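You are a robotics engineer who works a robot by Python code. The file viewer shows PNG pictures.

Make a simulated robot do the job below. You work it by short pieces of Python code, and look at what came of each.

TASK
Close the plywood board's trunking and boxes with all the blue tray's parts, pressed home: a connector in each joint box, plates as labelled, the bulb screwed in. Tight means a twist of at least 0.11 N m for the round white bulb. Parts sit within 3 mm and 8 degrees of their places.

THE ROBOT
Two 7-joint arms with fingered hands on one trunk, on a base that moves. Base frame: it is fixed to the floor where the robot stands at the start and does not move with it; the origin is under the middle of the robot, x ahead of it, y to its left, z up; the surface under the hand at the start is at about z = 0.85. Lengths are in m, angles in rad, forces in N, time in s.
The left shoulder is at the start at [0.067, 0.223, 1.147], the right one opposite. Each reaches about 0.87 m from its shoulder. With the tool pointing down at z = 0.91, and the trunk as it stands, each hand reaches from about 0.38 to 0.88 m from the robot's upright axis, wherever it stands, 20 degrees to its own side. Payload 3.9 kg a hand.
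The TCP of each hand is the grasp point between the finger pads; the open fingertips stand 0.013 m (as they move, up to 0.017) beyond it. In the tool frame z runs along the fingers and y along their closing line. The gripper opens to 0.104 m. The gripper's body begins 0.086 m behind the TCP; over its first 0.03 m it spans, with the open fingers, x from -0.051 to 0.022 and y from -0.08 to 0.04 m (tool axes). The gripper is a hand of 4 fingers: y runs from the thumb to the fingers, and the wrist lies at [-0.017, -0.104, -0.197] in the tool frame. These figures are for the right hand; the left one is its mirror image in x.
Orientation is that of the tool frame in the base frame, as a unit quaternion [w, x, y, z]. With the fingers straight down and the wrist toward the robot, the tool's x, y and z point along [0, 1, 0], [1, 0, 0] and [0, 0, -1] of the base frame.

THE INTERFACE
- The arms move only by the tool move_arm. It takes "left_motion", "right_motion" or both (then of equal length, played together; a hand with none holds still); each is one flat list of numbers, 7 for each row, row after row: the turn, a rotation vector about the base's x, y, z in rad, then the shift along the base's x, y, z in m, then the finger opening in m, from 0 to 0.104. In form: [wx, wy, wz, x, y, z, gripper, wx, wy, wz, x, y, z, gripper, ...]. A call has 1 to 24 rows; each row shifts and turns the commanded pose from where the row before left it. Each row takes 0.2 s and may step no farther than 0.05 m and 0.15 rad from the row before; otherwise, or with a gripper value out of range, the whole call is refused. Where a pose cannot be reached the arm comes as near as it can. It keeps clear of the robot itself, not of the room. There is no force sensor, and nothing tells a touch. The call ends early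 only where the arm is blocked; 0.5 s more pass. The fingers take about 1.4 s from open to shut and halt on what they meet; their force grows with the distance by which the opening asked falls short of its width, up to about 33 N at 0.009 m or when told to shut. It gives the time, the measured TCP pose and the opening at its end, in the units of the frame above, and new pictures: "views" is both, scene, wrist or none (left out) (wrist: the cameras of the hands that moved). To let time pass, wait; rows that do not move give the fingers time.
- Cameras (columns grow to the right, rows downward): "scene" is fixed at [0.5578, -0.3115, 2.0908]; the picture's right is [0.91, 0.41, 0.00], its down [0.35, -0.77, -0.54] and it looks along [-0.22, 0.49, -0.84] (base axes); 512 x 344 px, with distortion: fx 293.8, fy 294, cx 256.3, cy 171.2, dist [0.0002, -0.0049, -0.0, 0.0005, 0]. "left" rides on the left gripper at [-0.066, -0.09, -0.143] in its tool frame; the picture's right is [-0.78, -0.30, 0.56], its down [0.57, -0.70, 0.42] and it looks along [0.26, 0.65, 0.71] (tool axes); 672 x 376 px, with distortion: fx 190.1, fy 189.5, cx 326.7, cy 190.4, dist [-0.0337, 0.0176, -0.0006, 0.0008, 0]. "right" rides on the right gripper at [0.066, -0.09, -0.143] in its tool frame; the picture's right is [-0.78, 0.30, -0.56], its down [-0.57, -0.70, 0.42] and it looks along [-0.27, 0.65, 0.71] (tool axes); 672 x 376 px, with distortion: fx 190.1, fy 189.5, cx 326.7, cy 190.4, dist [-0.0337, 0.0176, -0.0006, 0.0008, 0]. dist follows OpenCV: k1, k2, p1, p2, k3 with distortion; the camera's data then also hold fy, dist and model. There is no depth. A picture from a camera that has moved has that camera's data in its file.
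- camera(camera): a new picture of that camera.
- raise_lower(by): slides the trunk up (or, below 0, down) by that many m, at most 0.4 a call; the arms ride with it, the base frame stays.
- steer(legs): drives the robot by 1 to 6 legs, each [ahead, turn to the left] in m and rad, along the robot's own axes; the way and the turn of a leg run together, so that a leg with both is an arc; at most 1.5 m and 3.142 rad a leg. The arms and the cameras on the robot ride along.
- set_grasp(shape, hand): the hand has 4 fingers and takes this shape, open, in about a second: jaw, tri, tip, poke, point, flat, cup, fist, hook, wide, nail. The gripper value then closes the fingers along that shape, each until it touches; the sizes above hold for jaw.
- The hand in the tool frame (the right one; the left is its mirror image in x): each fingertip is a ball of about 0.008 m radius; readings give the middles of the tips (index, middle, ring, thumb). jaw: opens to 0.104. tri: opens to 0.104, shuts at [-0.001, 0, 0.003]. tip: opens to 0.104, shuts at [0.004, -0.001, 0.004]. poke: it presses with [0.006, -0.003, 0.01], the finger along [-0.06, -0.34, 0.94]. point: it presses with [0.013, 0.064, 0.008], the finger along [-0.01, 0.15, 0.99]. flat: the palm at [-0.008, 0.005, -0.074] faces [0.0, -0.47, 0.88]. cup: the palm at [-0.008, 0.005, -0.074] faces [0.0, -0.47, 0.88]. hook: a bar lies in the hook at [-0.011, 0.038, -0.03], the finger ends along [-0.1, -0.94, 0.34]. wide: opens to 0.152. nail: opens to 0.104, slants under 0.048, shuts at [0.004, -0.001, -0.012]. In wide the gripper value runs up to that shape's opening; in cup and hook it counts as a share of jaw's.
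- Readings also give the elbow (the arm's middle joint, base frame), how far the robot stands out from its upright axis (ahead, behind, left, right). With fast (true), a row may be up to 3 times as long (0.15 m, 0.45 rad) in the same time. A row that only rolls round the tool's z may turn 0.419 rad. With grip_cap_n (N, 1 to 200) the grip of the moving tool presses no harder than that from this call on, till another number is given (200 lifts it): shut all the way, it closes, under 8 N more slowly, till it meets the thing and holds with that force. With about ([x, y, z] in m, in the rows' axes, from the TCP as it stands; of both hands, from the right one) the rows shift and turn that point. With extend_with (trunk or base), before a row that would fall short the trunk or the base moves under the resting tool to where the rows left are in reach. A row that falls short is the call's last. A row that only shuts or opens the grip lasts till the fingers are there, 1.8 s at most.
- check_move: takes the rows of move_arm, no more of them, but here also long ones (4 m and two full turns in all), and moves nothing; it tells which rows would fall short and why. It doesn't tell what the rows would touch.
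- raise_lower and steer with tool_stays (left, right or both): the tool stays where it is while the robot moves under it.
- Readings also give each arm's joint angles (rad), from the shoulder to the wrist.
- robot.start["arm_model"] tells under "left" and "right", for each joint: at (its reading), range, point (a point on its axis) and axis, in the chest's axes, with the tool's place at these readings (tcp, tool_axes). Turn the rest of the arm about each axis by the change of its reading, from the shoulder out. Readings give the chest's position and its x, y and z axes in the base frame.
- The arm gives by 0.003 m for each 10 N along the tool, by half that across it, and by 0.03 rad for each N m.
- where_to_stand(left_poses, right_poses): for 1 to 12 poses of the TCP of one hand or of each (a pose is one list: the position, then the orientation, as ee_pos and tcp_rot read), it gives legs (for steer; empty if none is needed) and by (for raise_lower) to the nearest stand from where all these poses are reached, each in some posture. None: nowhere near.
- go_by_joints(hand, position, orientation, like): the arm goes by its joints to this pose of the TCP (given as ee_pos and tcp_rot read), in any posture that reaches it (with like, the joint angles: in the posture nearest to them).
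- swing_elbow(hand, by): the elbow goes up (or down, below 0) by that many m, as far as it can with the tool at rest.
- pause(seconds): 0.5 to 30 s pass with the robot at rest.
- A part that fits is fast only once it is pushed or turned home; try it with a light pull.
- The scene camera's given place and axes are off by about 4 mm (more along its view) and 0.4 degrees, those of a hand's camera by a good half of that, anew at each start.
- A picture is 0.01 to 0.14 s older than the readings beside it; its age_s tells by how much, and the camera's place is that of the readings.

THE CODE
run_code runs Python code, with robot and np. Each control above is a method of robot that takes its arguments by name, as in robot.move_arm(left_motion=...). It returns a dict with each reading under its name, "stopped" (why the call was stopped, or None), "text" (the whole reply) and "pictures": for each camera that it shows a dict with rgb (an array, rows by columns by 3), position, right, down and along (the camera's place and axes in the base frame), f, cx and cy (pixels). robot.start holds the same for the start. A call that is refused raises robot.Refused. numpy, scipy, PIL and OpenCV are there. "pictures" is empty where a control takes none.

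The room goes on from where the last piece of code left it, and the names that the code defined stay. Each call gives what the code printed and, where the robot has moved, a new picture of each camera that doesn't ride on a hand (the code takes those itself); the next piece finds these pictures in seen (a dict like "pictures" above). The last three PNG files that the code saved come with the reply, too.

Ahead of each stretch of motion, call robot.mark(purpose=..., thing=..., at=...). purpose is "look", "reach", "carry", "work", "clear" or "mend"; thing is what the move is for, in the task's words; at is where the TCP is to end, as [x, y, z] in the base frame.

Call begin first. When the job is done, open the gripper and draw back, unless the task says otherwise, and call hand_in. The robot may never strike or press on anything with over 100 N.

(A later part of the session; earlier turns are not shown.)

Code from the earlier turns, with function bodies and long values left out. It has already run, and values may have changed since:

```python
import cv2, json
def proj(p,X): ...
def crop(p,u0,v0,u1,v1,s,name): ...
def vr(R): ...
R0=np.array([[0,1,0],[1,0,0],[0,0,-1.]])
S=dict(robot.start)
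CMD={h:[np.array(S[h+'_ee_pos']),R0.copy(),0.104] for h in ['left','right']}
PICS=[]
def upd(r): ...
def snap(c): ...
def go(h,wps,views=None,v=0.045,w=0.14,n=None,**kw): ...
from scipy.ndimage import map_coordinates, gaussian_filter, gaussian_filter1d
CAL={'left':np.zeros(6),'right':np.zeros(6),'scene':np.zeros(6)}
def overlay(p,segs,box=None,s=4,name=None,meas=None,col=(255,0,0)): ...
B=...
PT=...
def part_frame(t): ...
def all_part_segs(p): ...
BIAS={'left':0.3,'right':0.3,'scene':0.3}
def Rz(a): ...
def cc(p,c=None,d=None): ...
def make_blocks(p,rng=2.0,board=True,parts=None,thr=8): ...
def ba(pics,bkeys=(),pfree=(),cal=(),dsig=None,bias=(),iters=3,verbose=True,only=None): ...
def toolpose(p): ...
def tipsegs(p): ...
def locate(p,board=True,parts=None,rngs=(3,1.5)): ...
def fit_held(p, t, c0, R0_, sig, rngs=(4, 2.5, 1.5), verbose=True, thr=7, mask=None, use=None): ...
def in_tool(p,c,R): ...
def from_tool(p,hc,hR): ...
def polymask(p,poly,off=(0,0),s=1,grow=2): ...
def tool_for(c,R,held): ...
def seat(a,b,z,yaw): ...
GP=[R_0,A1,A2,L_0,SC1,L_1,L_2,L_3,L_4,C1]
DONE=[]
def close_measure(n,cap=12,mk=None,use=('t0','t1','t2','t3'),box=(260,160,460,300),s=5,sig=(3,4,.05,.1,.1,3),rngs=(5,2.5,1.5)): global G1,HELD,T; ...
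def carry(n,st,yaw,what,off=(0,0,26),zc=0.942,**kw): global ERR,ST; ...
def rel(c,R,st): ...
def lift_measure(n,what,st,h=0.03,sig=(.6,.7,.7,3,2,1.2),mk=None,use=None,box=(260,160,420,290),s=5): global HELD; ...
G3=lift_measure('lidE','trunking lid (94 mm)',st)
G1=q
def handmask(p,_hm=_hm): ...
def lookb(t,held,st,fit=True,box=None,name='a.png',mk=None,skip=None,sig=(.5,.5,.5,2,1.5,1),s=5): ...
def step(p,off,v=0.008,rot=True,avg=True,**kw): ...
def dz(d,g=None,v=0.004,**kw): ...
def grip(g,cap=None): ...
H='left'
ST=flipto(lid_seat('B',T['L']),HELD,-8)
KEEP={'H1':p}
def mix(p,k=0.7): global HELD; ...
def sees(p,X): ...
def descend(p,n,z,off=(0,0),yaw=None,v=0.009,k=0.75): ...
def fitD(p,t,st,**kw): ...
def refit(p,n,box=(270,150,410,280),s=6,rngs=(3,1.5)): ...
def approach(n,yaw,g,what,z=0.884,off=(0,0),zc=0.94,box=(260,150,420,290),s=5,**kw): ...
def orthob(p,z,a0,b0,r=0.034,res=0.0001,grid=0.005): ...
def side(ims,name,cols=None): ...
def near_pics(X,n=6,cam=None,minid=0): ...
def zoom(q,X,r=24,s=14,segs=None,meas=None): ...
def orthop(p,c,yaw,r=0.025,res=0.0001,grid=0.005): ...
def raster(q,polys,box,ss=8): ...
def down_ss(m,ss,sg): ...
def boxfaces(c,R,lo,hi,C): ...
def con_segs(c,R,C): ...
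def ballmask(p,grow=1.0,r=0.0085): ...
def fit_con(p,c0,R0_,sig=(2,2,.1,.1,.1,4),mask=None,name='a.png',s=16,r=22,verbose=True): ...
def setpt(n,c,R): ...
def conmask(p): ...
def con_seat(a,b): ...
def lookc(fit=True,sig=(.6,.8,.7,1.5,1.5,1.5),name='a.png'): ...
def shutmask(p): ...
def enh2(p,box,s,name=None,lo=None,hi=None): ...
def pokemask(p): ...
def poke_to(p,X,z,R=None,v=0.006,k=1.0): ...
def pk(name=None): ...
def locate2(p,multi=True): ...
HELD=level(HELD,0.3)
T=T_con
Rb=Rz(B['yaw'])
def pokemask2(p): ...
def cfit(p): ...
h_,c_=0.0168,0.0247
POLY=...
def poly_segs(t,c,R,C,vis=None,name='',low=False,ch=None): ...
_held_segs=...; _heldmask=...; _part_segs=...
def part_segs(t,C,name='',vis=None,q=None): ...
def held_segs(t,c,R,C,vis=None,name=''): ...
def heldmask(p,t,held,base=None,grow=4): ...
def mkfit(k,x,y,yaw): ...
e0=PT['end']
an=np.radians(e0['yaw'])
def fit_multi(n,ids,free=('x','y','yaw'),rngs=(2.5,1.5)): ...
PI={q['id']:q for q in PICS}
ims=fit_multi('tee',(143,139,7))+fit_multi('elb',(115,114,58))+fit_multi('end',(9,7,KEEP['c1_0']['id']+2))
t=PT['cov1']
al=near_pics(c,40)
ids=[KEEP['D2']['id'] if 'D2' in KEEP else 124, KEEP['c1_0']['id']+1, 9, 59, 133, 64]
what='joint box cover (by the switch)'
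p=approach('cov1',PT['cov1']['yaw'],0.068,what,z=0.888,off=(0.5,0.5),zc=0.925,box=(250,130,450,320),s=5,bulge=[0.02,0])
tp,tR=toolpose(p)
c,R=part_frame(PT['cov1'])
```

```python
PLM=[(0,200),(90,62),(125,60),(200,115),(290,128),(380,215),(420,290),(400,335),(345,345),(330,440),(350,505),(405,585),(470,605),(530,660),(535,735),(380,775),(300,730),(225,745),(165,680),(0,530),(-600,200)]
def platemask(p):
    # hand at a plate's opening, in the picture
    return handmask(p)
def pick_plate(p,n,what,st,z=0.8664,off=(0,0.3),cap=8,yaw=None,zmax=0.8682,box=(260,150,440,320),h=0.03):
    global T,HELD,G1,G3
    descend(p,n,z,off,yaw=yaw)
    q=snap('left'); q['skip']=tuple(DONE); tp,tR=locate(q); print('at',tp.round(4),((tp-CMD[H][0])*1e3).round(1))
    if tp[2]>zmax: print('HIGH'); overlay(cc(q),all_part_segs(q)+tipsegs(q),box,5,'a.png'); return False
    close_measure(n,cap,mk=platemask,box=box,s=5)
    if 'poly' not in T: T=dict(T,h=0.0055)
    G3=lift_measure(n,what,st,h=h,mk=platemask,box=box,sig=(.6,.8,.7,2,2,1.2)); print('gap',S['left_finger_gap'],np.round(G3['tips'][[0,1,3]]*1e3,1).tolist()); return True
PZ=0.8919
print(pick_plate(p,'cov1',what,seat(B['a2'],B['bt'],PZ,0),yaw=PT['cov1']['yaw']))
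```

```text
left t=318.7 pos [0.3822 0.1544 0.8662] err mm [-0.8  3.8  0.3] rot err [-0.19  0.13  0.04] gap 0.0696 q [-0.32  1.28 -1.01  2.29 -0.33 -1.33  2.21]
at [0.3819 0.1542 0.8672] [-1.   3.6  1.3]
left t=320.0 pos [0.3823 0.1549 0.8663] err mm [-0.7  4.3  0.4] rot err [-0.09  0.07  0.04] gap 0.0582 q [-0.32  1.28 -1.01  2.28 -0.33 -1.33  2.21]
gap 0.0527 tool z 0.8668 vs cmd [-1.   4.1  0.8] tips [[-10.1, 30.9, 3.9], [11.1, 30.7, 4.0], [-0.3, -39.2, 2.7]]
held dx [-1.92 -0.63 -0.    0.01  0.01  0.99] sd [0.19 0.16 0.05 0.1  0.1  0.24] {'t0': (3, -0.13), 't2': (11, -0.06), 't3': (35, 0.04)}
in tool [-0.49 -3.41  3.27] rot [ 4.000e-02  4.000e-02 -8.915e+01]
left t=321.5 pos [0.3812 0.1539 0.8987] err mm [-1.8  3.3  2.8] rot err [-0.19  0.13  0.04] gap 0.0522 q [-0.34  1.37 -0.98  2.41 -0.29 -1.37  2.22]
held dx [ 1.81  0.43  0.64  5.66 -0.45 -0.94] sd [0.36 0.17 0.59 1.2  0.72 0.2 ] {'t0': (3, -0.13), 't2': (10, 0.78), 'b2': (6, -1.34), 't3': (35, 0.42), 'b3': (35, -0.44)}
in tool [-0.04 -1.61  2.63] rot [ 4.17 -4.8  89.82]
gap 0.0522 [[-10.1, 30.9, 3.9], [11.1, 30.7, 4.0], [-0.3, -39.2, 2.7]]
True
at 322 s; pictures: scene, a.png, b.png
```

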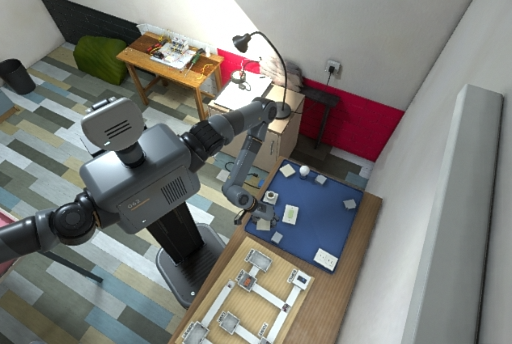

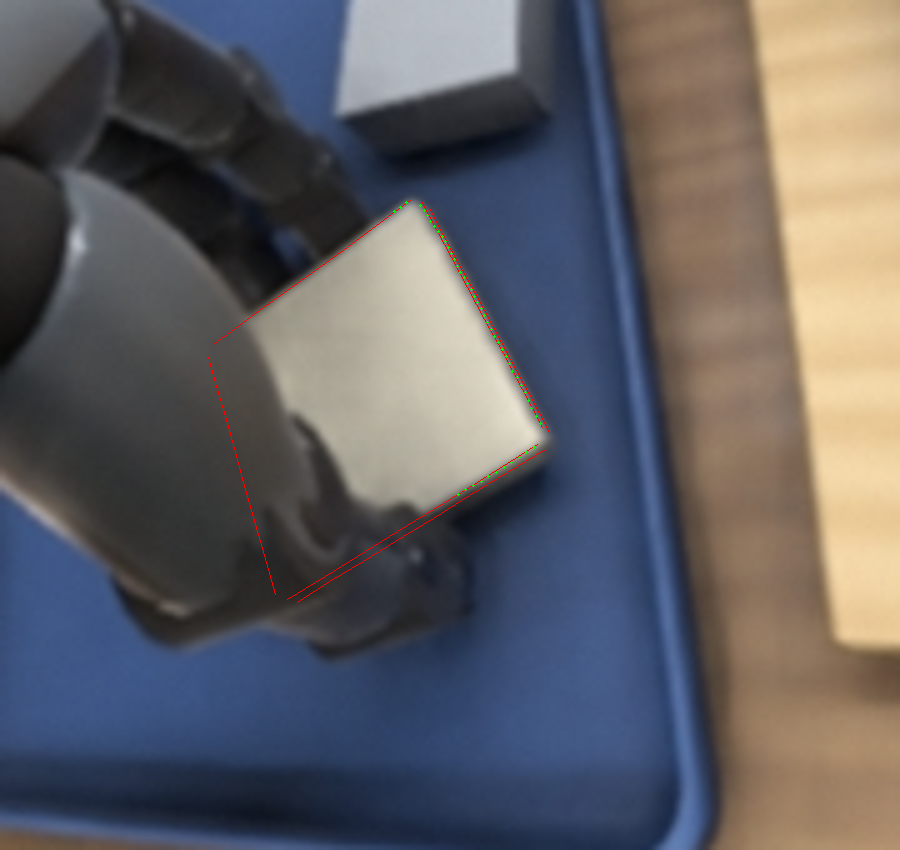

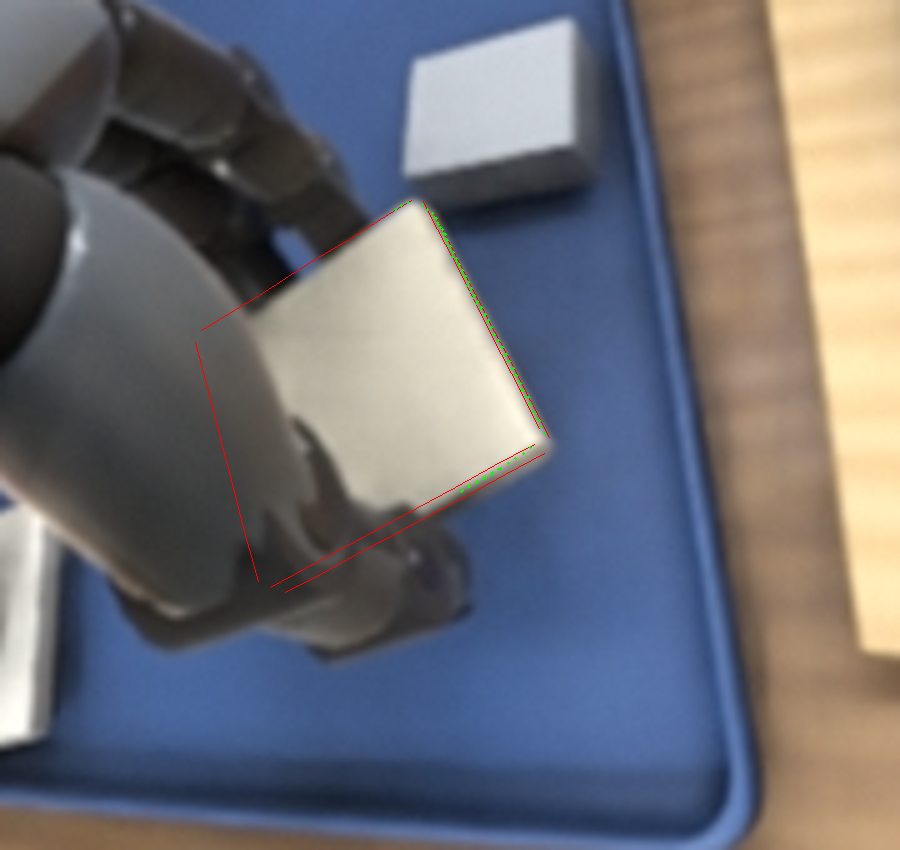

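```python
THP=[(-600,100),(0,150),(70,165),(130,190),(245,315),(295,410),(320,430),(350,495),(415,500),(470,560),(470,610),(330,660),(270,625),(170,650),(110,585),(0,480),(-600,700)]
def platemask(p): return polymask(p,THP,(260,150),5,2)
def held_segs(t,c,R,C,vis=None,name=''):
    if 'poly' in t: return poly_segs(t,c,R,C,vis,'',t.get('low',True),t.get('ch','min'))
    if t['k']!='plate': return _held_segs(t,c,R,C,vis,name)
    L,W=t['L'],t['W']; cs=np.array([[L,-W],[L,W],[-L,W],[-L,-W]])/2; segs=[];V=[]
    for i in range(4):
        a=np.r_[cs[i],0];b=np.r_[cs[(i+1)%4],0];d=(b-a)/np.linalg.norm(b-a);n=np.array([d[1],-d[0],0]);m=0.003
        facing=((C-c)@R-a)@n>0 if vis is None else vis[i]; V.append(facing); o=np.array([0,0,-0.001 if facing else 0])
        segs.append((c+R@(a+o+d*m),c+R@(b+o-d*m),'+',t.get('ch','min'),'t%d'%i,R@np.array([0,0,0.002 if facing else 0])))
    return segs,V
def show_hold(hc,hR):
    M=R0@hR; yaw=np.degrees(np.arctan2(M[1,0],M[0,0])); k=90*round(yaw/90); print('in tool',(hc*1e3).round(2),'rot',np.degrees(vr(M@Rz(-k))).round(2),'k',k)
bx=(260,150,440,320)
c,R=fit_held(G1,T,*part_frame(T),(3,3,.05,.1,.1,3),rngs=(4,2,1.5),mask=platemask(G1)); HELD=in_tool(G1,c,R); show_hold(*HELD); I1=overlay(cc(G1),G1['hsegs'],(290,180,385,280),7,None,G1['hmeas'])
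c,R=fit_held(G3,T,*from_tool(G3,*HELD),(.8,.8,.3,1,1,1.2),rngs=(2,1.5),mask=platemask(G3)); show_hold(*in_tool(G3,c,R)); I2=overlay(cc(G3),held_segs(T,*from_tool(G3,*HELD),cc(G3)['position'])[0],(290,180,385,280),7,None,G3['hmeas'])
side([I1,I2],'a.png')
```

```text
held dx [-1.85 -0.42 -0.    0.01  0.02  0.95] sd [0.2  0.24 0.05 0.1  0.1  0.21] {'t0': (27, -0.14), 't2': (13, -0.46), 't3': (34, 0.05)}
in tool [-0.28 -3.33  3.28] rot [0.05 0.01 0.81] k 0
held dx [ 0.29 -0.31 -0.03 -0.76  1.01 -0.44] sd [0.29 0.26 0.29 0.52 0.55 0.24] {'t0': (27, -0.04), 't2': (13, -0.27), 't3': (34, 0.04)}
in tool [-0.59 -3.03  3.3 ] rot [-0.72  1.01  0.37] k 0
at 322 s; pictures: a.png
```

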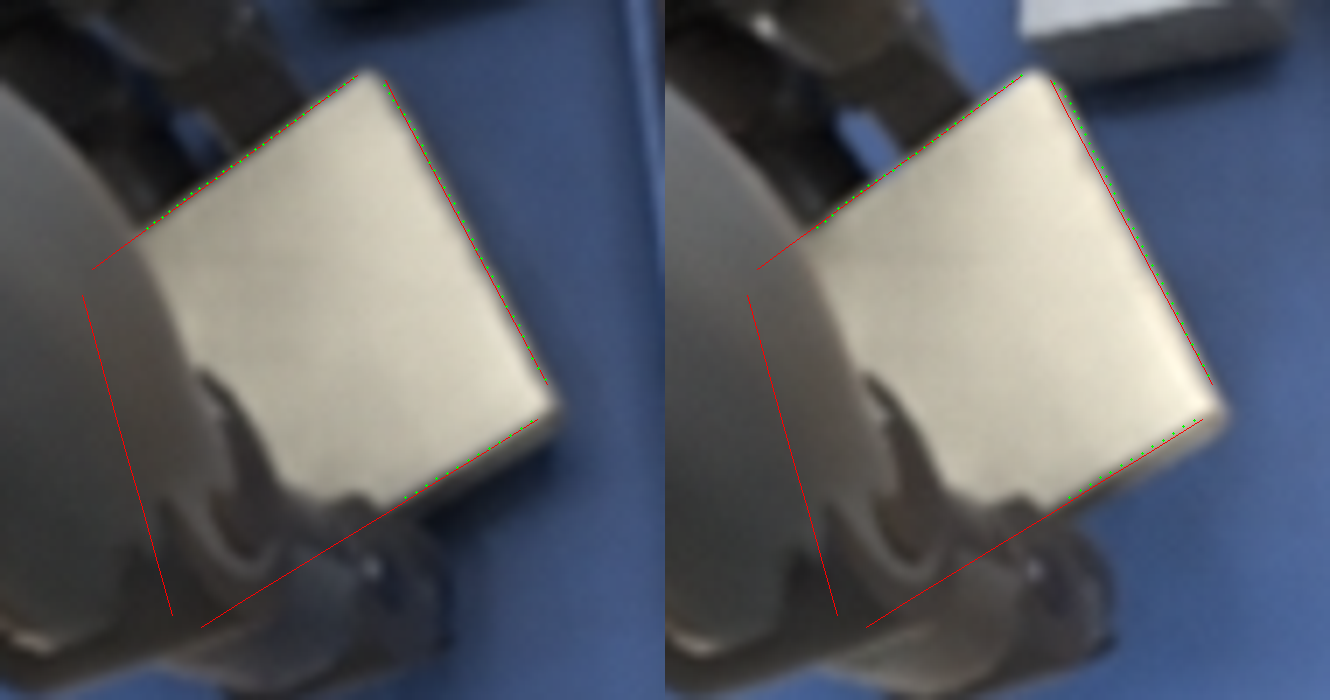

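```python
HELD=(HELD[0]+np.array([-0.00015,0.00015,0]),HELD[1])
carry('cov1',seat(B['a2'],B['bt'],PZ,0),-8,what,off=(1.6,-2.4,14),zc=0.928,bulge=[0.015,0])
def lookp(name='a.png',sig=(.6,.6,.3,1,1,1),box=(260,150,440,320),mk=None):
    return lookb(T,HELD,ST,box=box,mk=mk or platemask,sig=sig,name=name)
p=lookp()
```

```text
left t=323.8 pos [ 0.4184 -0.0934  0.9102] err mm [-0.9  2.2  0.5] rot err [-0.27  0.03 -0.16] gap 0.0521 q [ 0.28  0.77 -1.21  2.13 -0.13 -1.52  1.66]
tool vs cmd [-1.7  2.9  0.4] [-0.14 -0.07  0.01] n [128, 38, 171, 62, 118, 104, 9, 50] d [-0.1  -0.12 -0.01 -0.71 -1.22  0.82] gap 0.0521
pred [-0.49  0.26 14.9 ] [-0.13 -0.09  0.01]
held dx [0.07 1.44 0.01 1.04 0.85 1.15] sd [0.28 0.23 0.28 0.56 0.56 0.24] {'t0': (24, -0.05), 't2': (13, -0.46), 't3': (34, -0.22)}
seen [-0.43  1.7  14.91] [0.91 0.76 1.16]
at 324 s; pictures: scene, a.png
```

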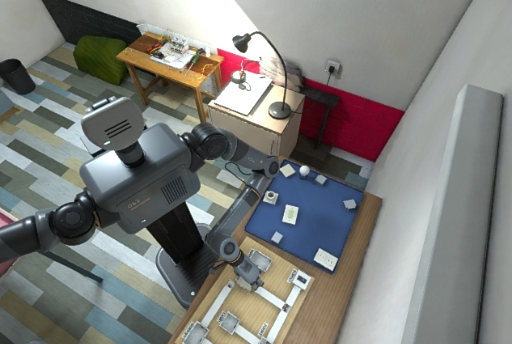

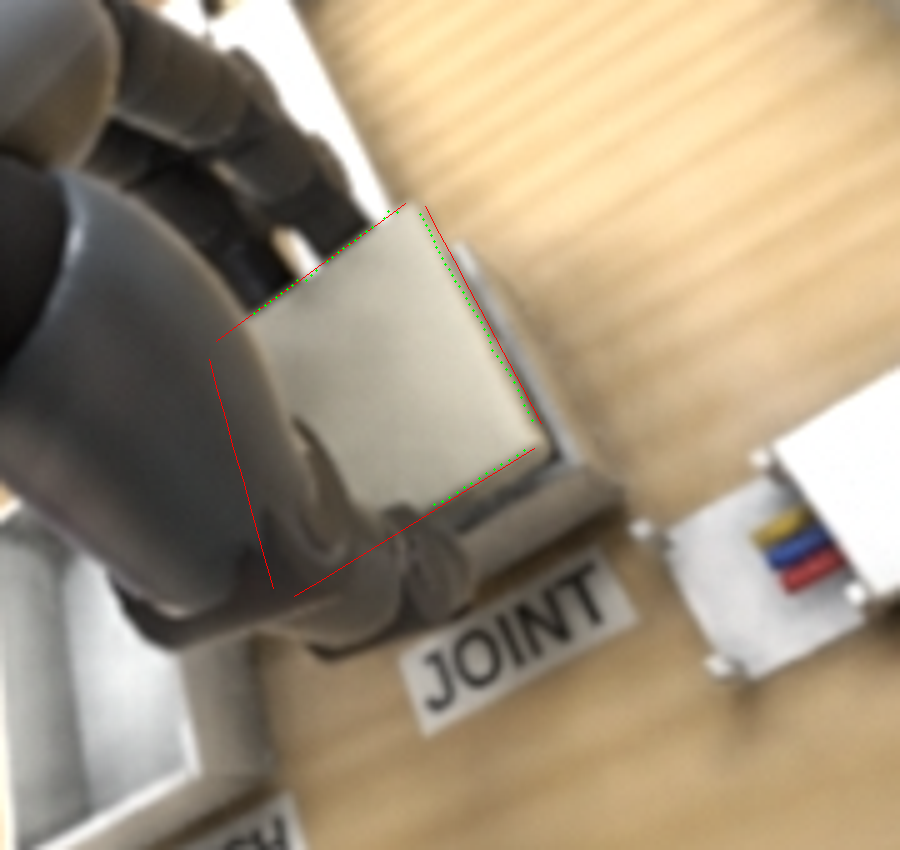

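```python
side([overlay(cc(q),held_segs(T,*from_tool(q,*HELD),cc(q)['position'])[0],(325,185,380,255),11) for q in (G3,p)],'a.png')
def edge_prof(q,c,R,X0,X1,n_dir,rng=4e-3):
    s=np.linspace(-rng,rng,33); out=[]
    for u in np.linspace(0,1,12):
        X=c+(np.array(X0)*(1-u)+np.array(X1)*u+np.outer(s,n_dir))@R.T; uv=proj(cc(q),X)
        out.append([map_coordinates(np.asarray(q['rgb'],float)[...,k],[uv[:,1],uv[:,0]],order=1) for k in range(3)])
    return s*1e3,np.mean(out,0)
for q in (G1,G3,p):
    s,pr=edge_prof(q,*from_tool(q,*HELD),[-0.02,-0.02885,0],[0.02,-0.02885,0],[0,-1,0]); print(q['id']); print(s[::2].round(1)); print(pr[0,::2].round(0)); print(pr[2,::2].round(0))
```

```text
206
[-4.  -3.5 -3.  -2.5 -2.  -1.5 -1.  -0.5  0.   0.5  1.   1.5  2.   2.5
  3.   3.5  4. ]
[216. 217. 216. 213. 206. 194. 176. 154. 130. 105.  82.  66.  57.  54.
  54.  55.  56.]
[193. 193. 193. 191. 185. 175. 161. 144. 127. 111.  97.  89.  88.  90.
  93.  96.  98.]
207
[-4.  -3.5 -3.  -2.5 -2.  -1.5 -1.  -0.5  0.   0.5  1.   1.5  2.   2.5
  3.   3.5  4. ]
[238. 240. 241. 239. 235. 226. 213. 193. 166. 134. 103.  79.  66.  61.
  60.  59.  59.]
[212. 213. 213. 212. 207. 201. 191. 178. 160. 139. 119. 106. 101. 102.
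 104. 105. 105.]
208
[-4.  -3.5 -3.  -2.5 -2.  -1.5 -1.  -0.5  0.   0.5  1.   1.5  2.   2.5
  3.   3.5  4. ]
[225. 226. 225. 220. 211. 199. 185. 170. 158. 152. 156. 167. 178. 184.
 186. 187. 187.]
[199. 199. 196. 190. 179. 165. 150. 136. 127. 125. 133. 146. 157. 160.
 158. 152. 145.]
at 324 s; pictures: a.png
```

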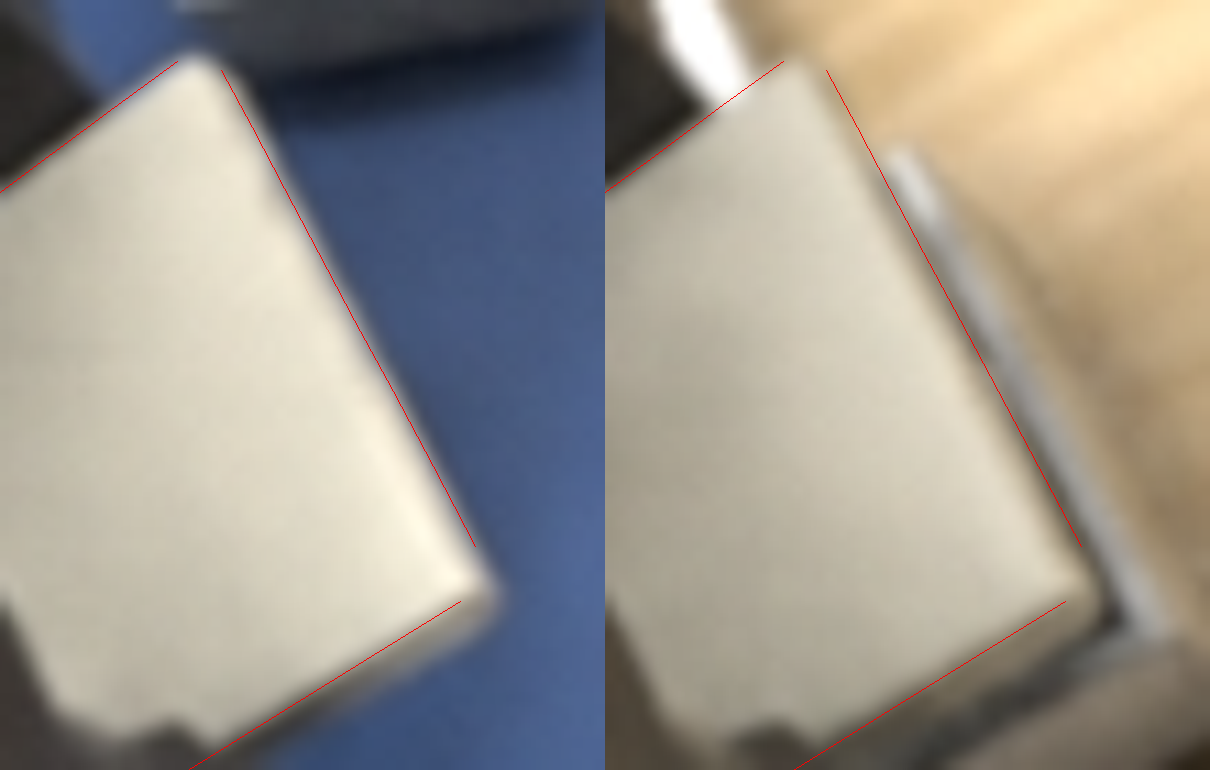

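```python
HELD=(HELD[0]+np.array([0.00045,0,0]),HELD[1])
step(p,(0,0,9.2),avg=False,v=0.004)
p=lookp()
d0,a0=rel(*from_tool(p,*HELD),ST)
if np.abs(d0[:2]).max()<0.6:
    go(H,[(CMD[H][0]+Rz(B['yaw'])@np.array([-d0[0]*0.7,-d0[1]*0.7,-(d0[2]-3.5)])*1e-3,None,None)],v=0.003)
    p=lookp('b.png')
```

```text
left t=324.7 pos [ 0.4184 -0.0929  0.9045] err mm [-1.3  3.5  0.5] rot err [-0.08  0.09 -0.15] gap 0.0521 q [ 0.28  0.76 -1.21  2.11 -0.13 -1.51  1.66]
tool vs cmd [-0.8  3.2  0.7] [ 0.17 -0.01  0.14] n [127, 34, 168, 62, 118, 101, 9, 49] d [-0.02  0.   -0.1   0.2  -0.81 -0.16] gap 0.0521
pred [0.85 0.39 9.51] [0.3  0.1  0.12]
held dx [0.15 1.41 0.03 0.2  1.17 0.24] sd [0.28 0.24 0.28 0.56 0.56 0.24] {'t0': (24, -0.06), 't2': (12, -0.38), 't3': (34, -0.26)}
seen [1.   1.8  9.55] [0.49 1.27 0.37]
at 325 s; pictures: scene, a.png
```

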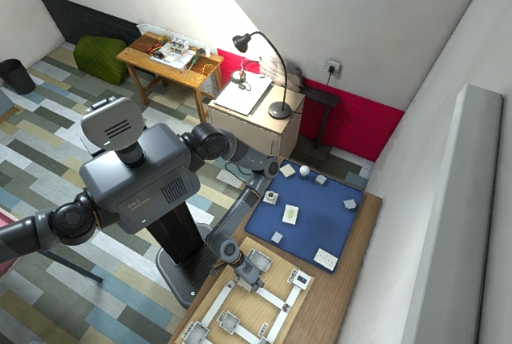

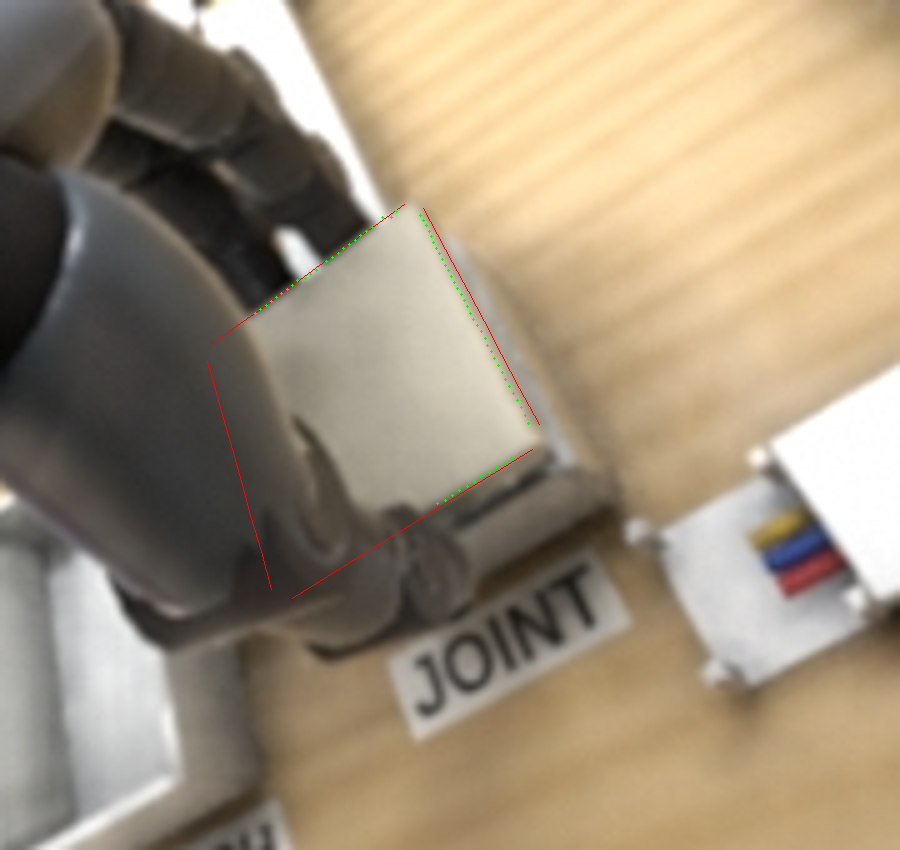

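```python
go(H,[(CMD[H][0]+Rb@np.array([-1.1,-0.8,-0.8])*1e-3,None,None),(CMD[H][0]+Rb@np.array([-1.0,-0.8,-6.0])*1e-3,None,None)],v=0.0018)
p=lookp()
```

```text
left t=325.8 pos [ 0.4186 -0.0932  0.8976] err mm [ 0.   3.9 -0.4] rot err [ 0.01  0.17 -0.15] gap 0.052 q [ 0.28  0.75 -1.22  2.09 -0.14 -1.5   1.67]
tool vs cmd [-1.   3.   0.3] [0.15 0.12 0.11] n [129, 31, 144, 83, 120, 100, 8, 49] d [-0.1  -0.12 -0.12 -0.39 -1.16  0.86] gap 0.052
pred [-0.29 -0.62  3.11] [0.26 0.23 0.1 ]
held dx [0.43 1.13 0.06 0.27 1.04 0.55] sd [0.28 0.24 0.28 0.53 0.56 0.24] {'t0': (25, -0.05), 't2': (12, -0.47), 't3': (34, -0.24)}
seen [0.14 0.51 3.17] [0.53 1.27 0.65]
at 326 s; pictures: scene, a.png
```

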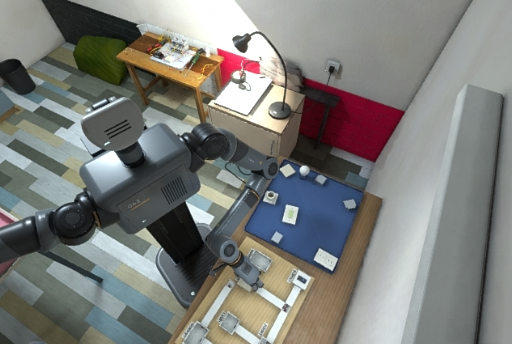

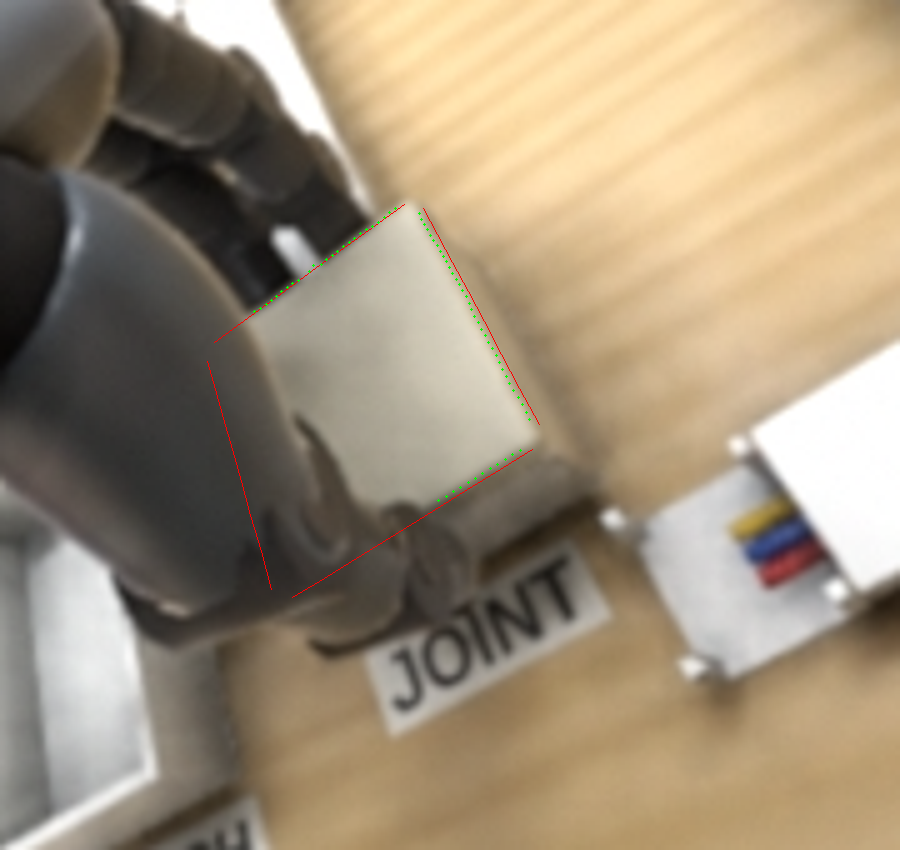

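```python
def plate_state(z0=0.0005,box=(260,150,440,320),name='a.png',mk=None):
    p=lookb(T,HELD,ST,fit=False); c,R=fit_held(p,dict(T,ch='rgb'),ST[0]+[0,0,z0],ST[1],(.25,.25,3,1,1,.3),rngs=(2.2,1.3),mask=(mk or platemask)(p),thr=5,verbose=False)
    print('seatfit',*rel(c,R,ST),np.round(p['tips'][[0,1,3]]*1e3,1).tolist()); overlay(cc(p),held_segs(T,*ST,cc(p)['position'])[0],box,5,name,p['hmeas']); return p,rel(c,R,ST)
robot.mark(purpose='work',thing=what,at=[float(x) for x in tool_for(*ST,HELD)[0]])
d=11.0
go(H,[(CMD[H][0]+Rb@np.array([0,0.4,-3.1-d])*1e-3,None,None)],v=0.003,grip_cap_n=22)
p,r_=plate_state(name='b.png')
dz(d+2.2); p,r_=plate_state()
```

```text
left t=327.1 pos [ 0.4172 -0.0936  0.8944] err mm [-1.4  3.1 10.5] rot err [-0.35 -0.29  0.01] gap 0.0503 q [ 0.27  0.75 -1.22  2.07 -0.16 -1.48  1.67]
tool vs cmd [-0.3  2.4 10.2] [-0.3  -0.43  0.26] n [124, 31, 119, 83, 119, 99, 8, 49] d [ 0.02 -0.02 -0.04  1.21 -1.6   0.62] gap 0.0503
pred [ 0.45 -0.79 -1.08] [-0.11 -0.37  0.25]
seatfit [0.03 0.3  2.01] [0.52 0.89 0.39] [[-10.4, 30.3, 4.1], [12.0, 30.4, 2.2], [1.3, -37.9, 3.1]]
left t=328.3 pos [ 0.4183 -0.0932  0.897 ] err mm [-0.3  3.5 -0.1] rot err [0.09 0.08 0.01] gap 0.0491 q [ 0.27  0.75 -1.22  2.09 -0.15 -1.5   1.66]
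tool vs cmd [-0.8  2.8 -0.7] [ 0.16 -0.15  0.15] n [125, 32, 119, 81, 117, 100, 9, 49] d [-0.03 -0.01 -0.03 -0.11 -1.37  0.5 ] gap 0.0491
pred [-0.11 -0.39  1.17] [ 0.31 -0.03  0.14]
seatfit [0.02 0.35 2.03] [0.65 0.92 0.41] [[-10.3, 31.4, 3.6], [10.6, 31.3, 4.2], [-0.3, -37.8, 3.2]]
at 328 s; pictures: scene, b.png, a.png
```

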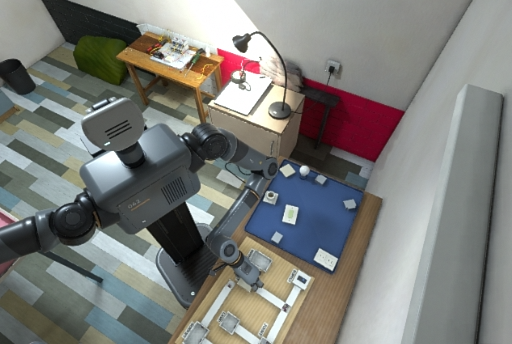

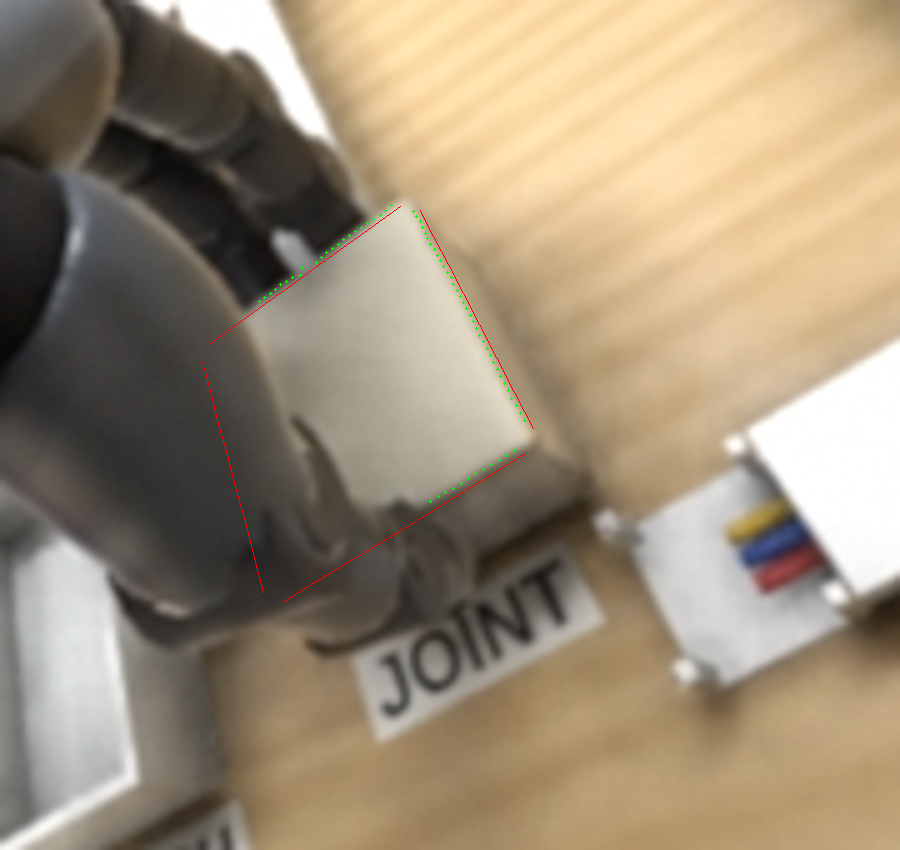

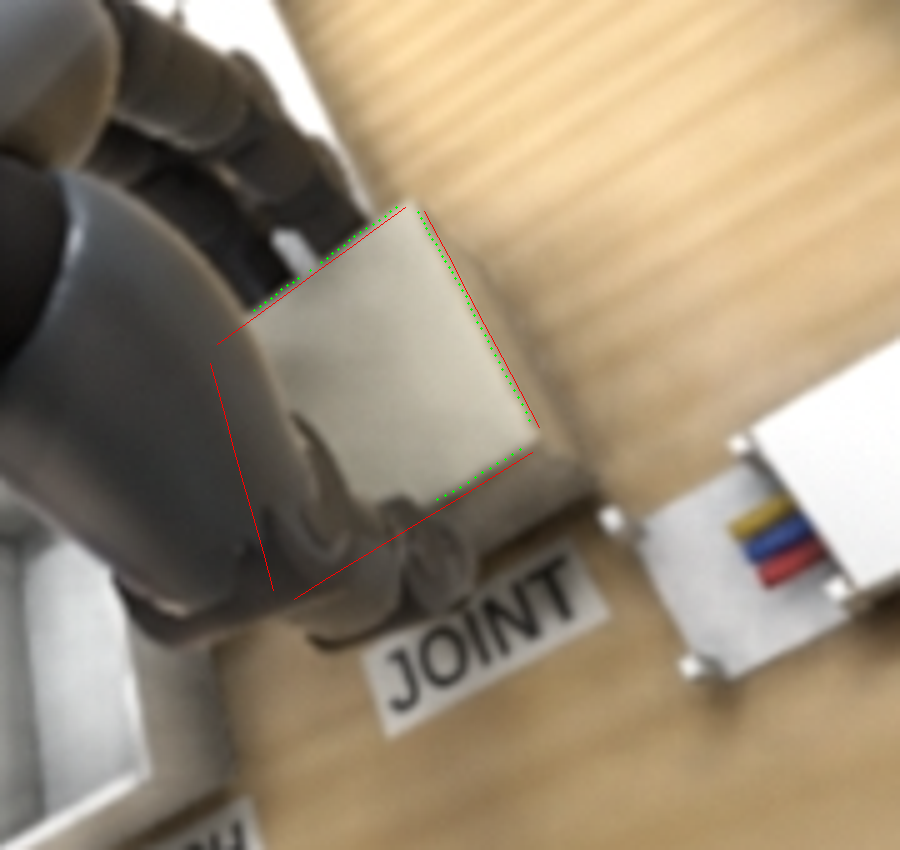

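```python
robot.mark(purpose='work',thing=what,at=[float(x) for x in CMD[H][0]+[0,0,0.003]])
dz(3)
p,r=plate_state()
tp,tR=toolpose(p); print((tp-CMD[H][0])*1e3)
```

```text
left t=329.0 pos [ 0.4163 -0.0925  0.9018] err mm [-2.3  4.2  1.7] rot err [ 0.01  0.17 -0.15] gap 0.0484 q [ 0.27  0.75 -1.21  2.1  -0.14 -1.51  1.66]
tool vs cmd [-2.4  3.5  1.6] [ 0.15 -0.01  0.09] n [128, 35, 165, 62, 120, 101, 9, 49] d [-0.02 -0.07 -0.1   1.15 -0.93 -0.52] gap 0.0484
pred [-1.77  0.07  6.46] [0.27 0.1  0.08]
seatfit [ 0.15 -0.45  2.86] [ 0.23 -1.68  0.35] [[-10.3, 31.4, 3.6], [10.6, 31.3, 4.2], [-0.3, -37.8, 3.2]]
[-2.40563621  3.49049652  1.56120013]
at 329 s; pictures: scene, a.png
```

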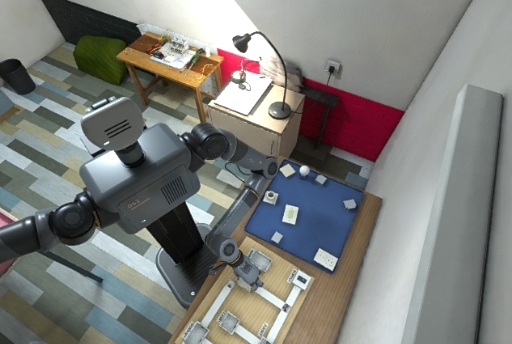

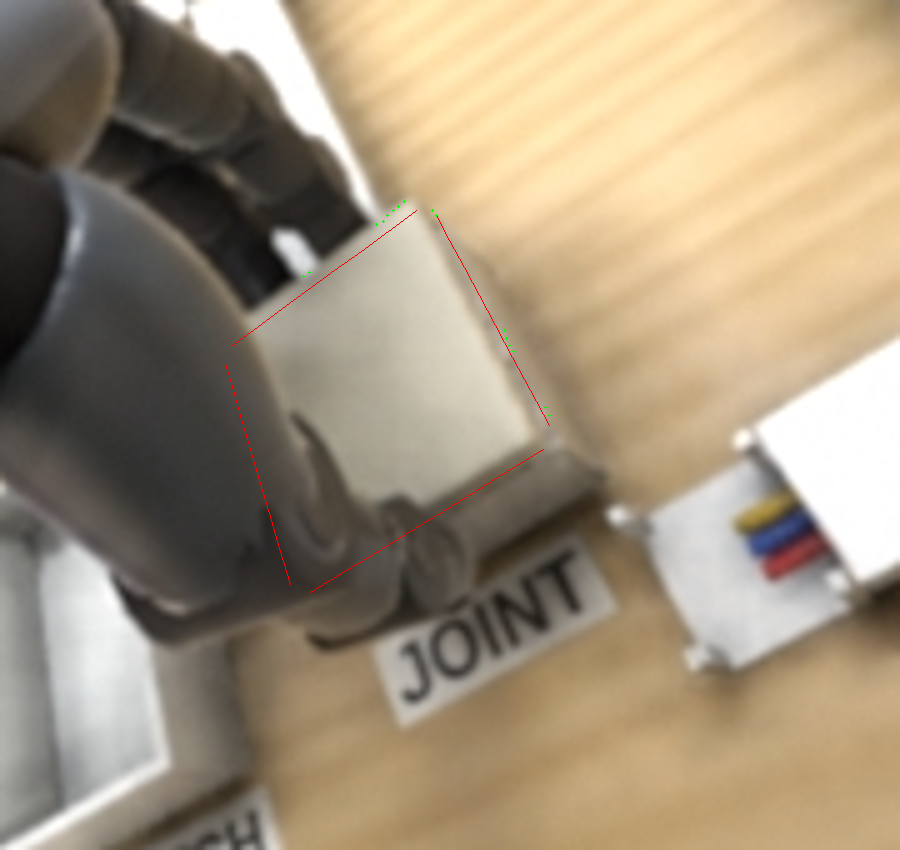

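```python
p2=lookp()
print(T)
print(len(PICS))
ims=[crop(cc(q),(260,150,440,320),4) if False else None for q in []]
```

```text
tool vs cmd [-2.4  3.5  1.6] [ 0.14 -0.    0.09] n [128, 35, 166, 62, 120, 101, 9, 50] d [-0.02 -0.06 -0.1   1.13 -0.93 -0.52] gap 0.0484
pred [-1.77  0.07  6.45] [0.27 0.11 0.08]
held dx [0.81 1.35 0.12 0.34 1.29 0.11] sd [0.28 0.24 0.28 0.54 0.56 0.24] {'t0': (26, -0.02), 't2': (12, -0.69), 't3': (34, -0.26)}
seen [-0.96  1.42  6.58] [0.61 1.4  0.18]
{'x': np.float64(0.3805599825210109), 'y': np.float64(0.1542930081294634), 'yaw': np.float64(19.173737446192966), 'L': np.float64(0.057695749275939914), 'W': np.float64(0.057695749275939914), 'z': np.float64(0.8635049396990936), 'h': 0.0055, 'k': 'plate', 'dn': 0.0075}
215
at 329 s; pictures: a.png
```

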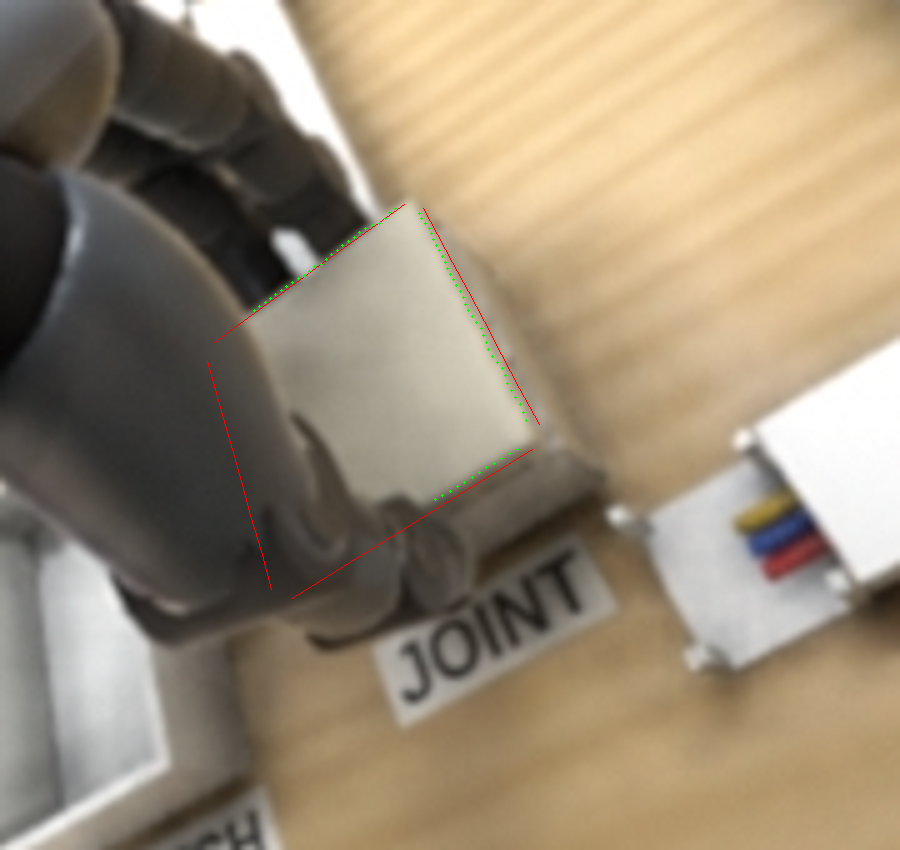

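```python
for i in range(len(PICS)-9,len(PICS)):
    q=PICS[i]
    try:
        tp,tR=toolpose(q); print(i,q.get('t'),q.get('time'),tp.round(4),np.round(q['tips'][[0,1,3]]*1e3,1).tolist(), rel(*from_tool(q,*HELD),ST)[0])
    except Exception as e: print(i,e)
print(PICS[-1].keys())
print(B)
```

```text
206 320.5 None [0.382  0.1547 0.8668] [[-10.1, 30.9, 3.9], [11.1, 30.7, 4.0], [-0.3, -39.2, 2.7]] [-69.58 239.29 -28.4 ]
207 321.5 None [0.3808 0.1541 0.8977] [[-10.1, 30.9, 3.9], [11.1, 30.7, 4.0], [-0.3, -39.2, 2.7]] [-70.69 238.53   2.55]
208 323.8 None [ 0.4176 -0.0927  0.9101] [[-10.1, 30.9, 3.9], [11.1, 30.7, 4.0], [1.3, -38.1, 2.3]] [-0.49  0.71 14.9 ]
209 324.7 None [ 0.4188 -0.0932  0.9047] [[-10.1, 30.9, 3.9], [11.1, 30.7, 4.0], [1.3, -38.1, 2.3]] [0.85 0.39 9.51]
210 325.8 None [ 0.4176 -0.0941  0.8983] [[-10.1, 30.9, 3.9], [11.1, 30.7, 4.0], [0.3, -39.5, 2.7]] [-0.29 -0.62  3.11]
211 327.1 None [ 0.4183 -0.0943  0.8941] [[-10.4, 30.3, 4.1], [12.0, 30.4, 2.2], [1.3, -37.9, 3.1]] [ 0.45 -0.79 -1.08]
212 328.3 None [ 0.4178 -0.0939  0.8963] [[-10.3, 31.4, 3.6], [10.6, 31.3, 4.2], [-0.3, -37.8, 3.2]] [-0.11 -0.39  1.17]
213 329.0 None [ 0.4162 -0.0932  0.9016] [[-10.3, 31.4, 3.6], [10.6, 31.3, 4.2], [-0.3, -37.8, 3.2]] [-1.77  0.07  6.46]
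214 329.0 None [ 0.4162 -0.0932  0.9016] [[-10.3, 31.4, 3.6], [10.6, 31.3, 4.2], [-0.3, -37.8, 3.2]] [-1.77  0.07  6.45]
dict_keys(['position', 'right', 'down', 'along', 'f', 'cx', 'cy', 'fy', 'dist', 'model', 'age_s', 'rgb', 'tp', 'tR', 'tips', 'cam', 't', 'id', '_R', 'mask', 'skip', 'd', 'occ', 'dsig', 'blocks', 'meas', 'hmeas', 'hsegs', 'seen'])
{'yaw': np.float64(-7.94999565107515), 'a1': np.float64(0.13064311492763692), 'a2': np.float64(-0.04688721804902138), 'a3': np.float64(-0.02112668255145655), 'a4': np.float64(-0.09926110502706273), 'bt': np.float64(0.08130498179344828), 'bj': np.float64(-0.07420569219089003), 'be': np.float64(-0.17569520040632516), 'bsw': np.float64(0.17870433921062512), 'bsup': 0.2006, 'bend': 0.0398, 'ws': np.float64(0.05313930570388033), 'wl': np.float64(0.08141220581879348), 'zb': np.float64(0.8863966921532556), 'zt': np.float64(0.8742637041689876), 'wt': np.float64(0.01972280924702724), 'zs': 0.861}
at 329 s; pictures: none, as the robot has not moved
```

```python
ims=[crop(PICS[i],285,170,405,290,6,None) for i in (210,211,212,213)]
side(ims,'a.png',2)
```

```text
at 329 s; pictures: a.png
```

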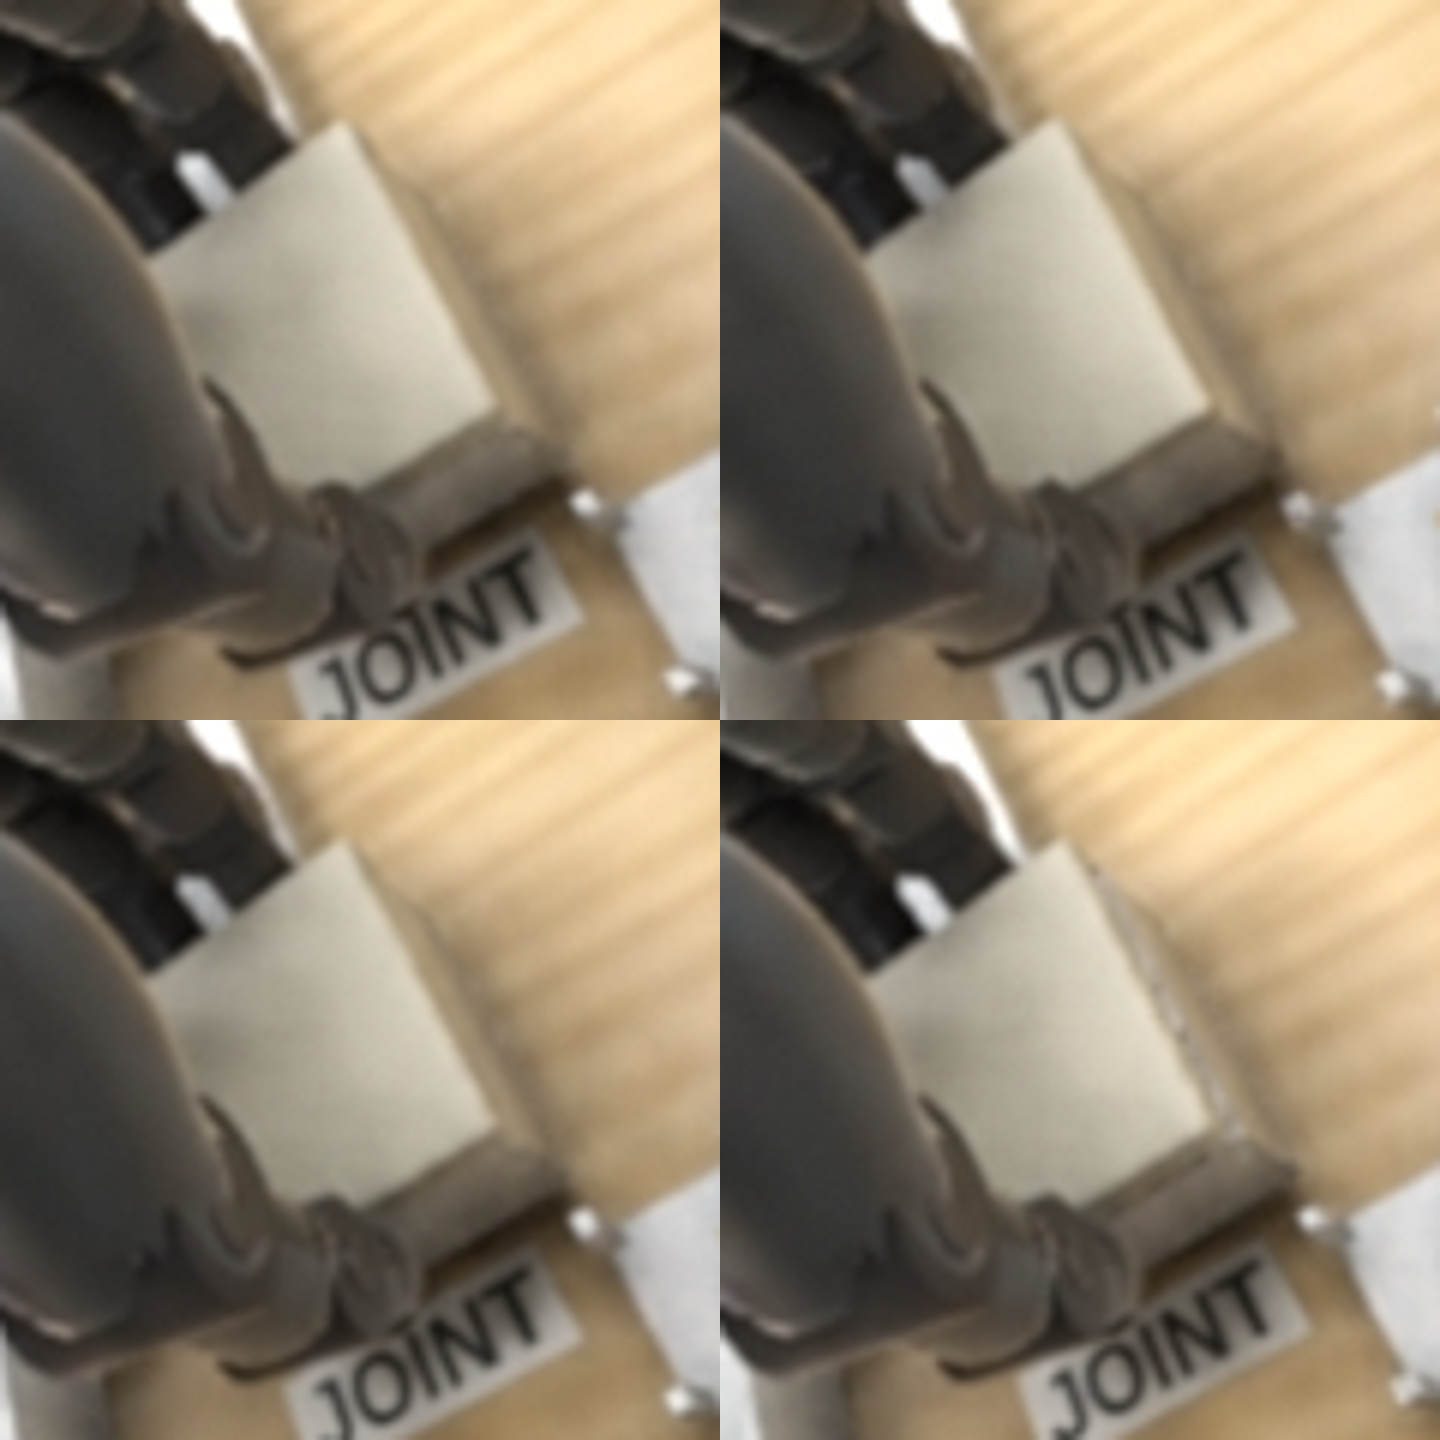

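```python
robot.mark(purpose='mend',thing=what,at=[float(x) for x in tool_for(*ST,HELD)[0]])
go(H,[(CMD[H][0]+[0.0005,0,-0.0043],None,None)],v=0.004)
p,r=plate_state(z0=0.002)
```

```text
left t=329.7 pos [ 0.417  -0.0928  0.8974] err mm [-2.1  3.9  1.6] rot err [ 0.1   0.24 -0.15] gap 0.048 q [ 0.27  0.75 -1.21  2.09 -0.14 -1.5   1.66]
tool vs cmd [-1.5  3.   1.2] [0.17 0.09 0.13] n [124, 33, 119, 85, 117, 100, 9, 49] d [-0.01 -0.04 -0.04  0.64 -1.47  1.23] gap 0.048
pred [-0.28 -0.2   1.78] [0.29 0.2  0.12]
seatfit [-0.06  0.54  2.88] [0.25 1.78 0.18] [[-10.3, 31.4, 3.6], [10.6, 31.3, 4.2], [-0.3, -37.8, 3.2]]
at 330 s; pictures: scene, a.png
```

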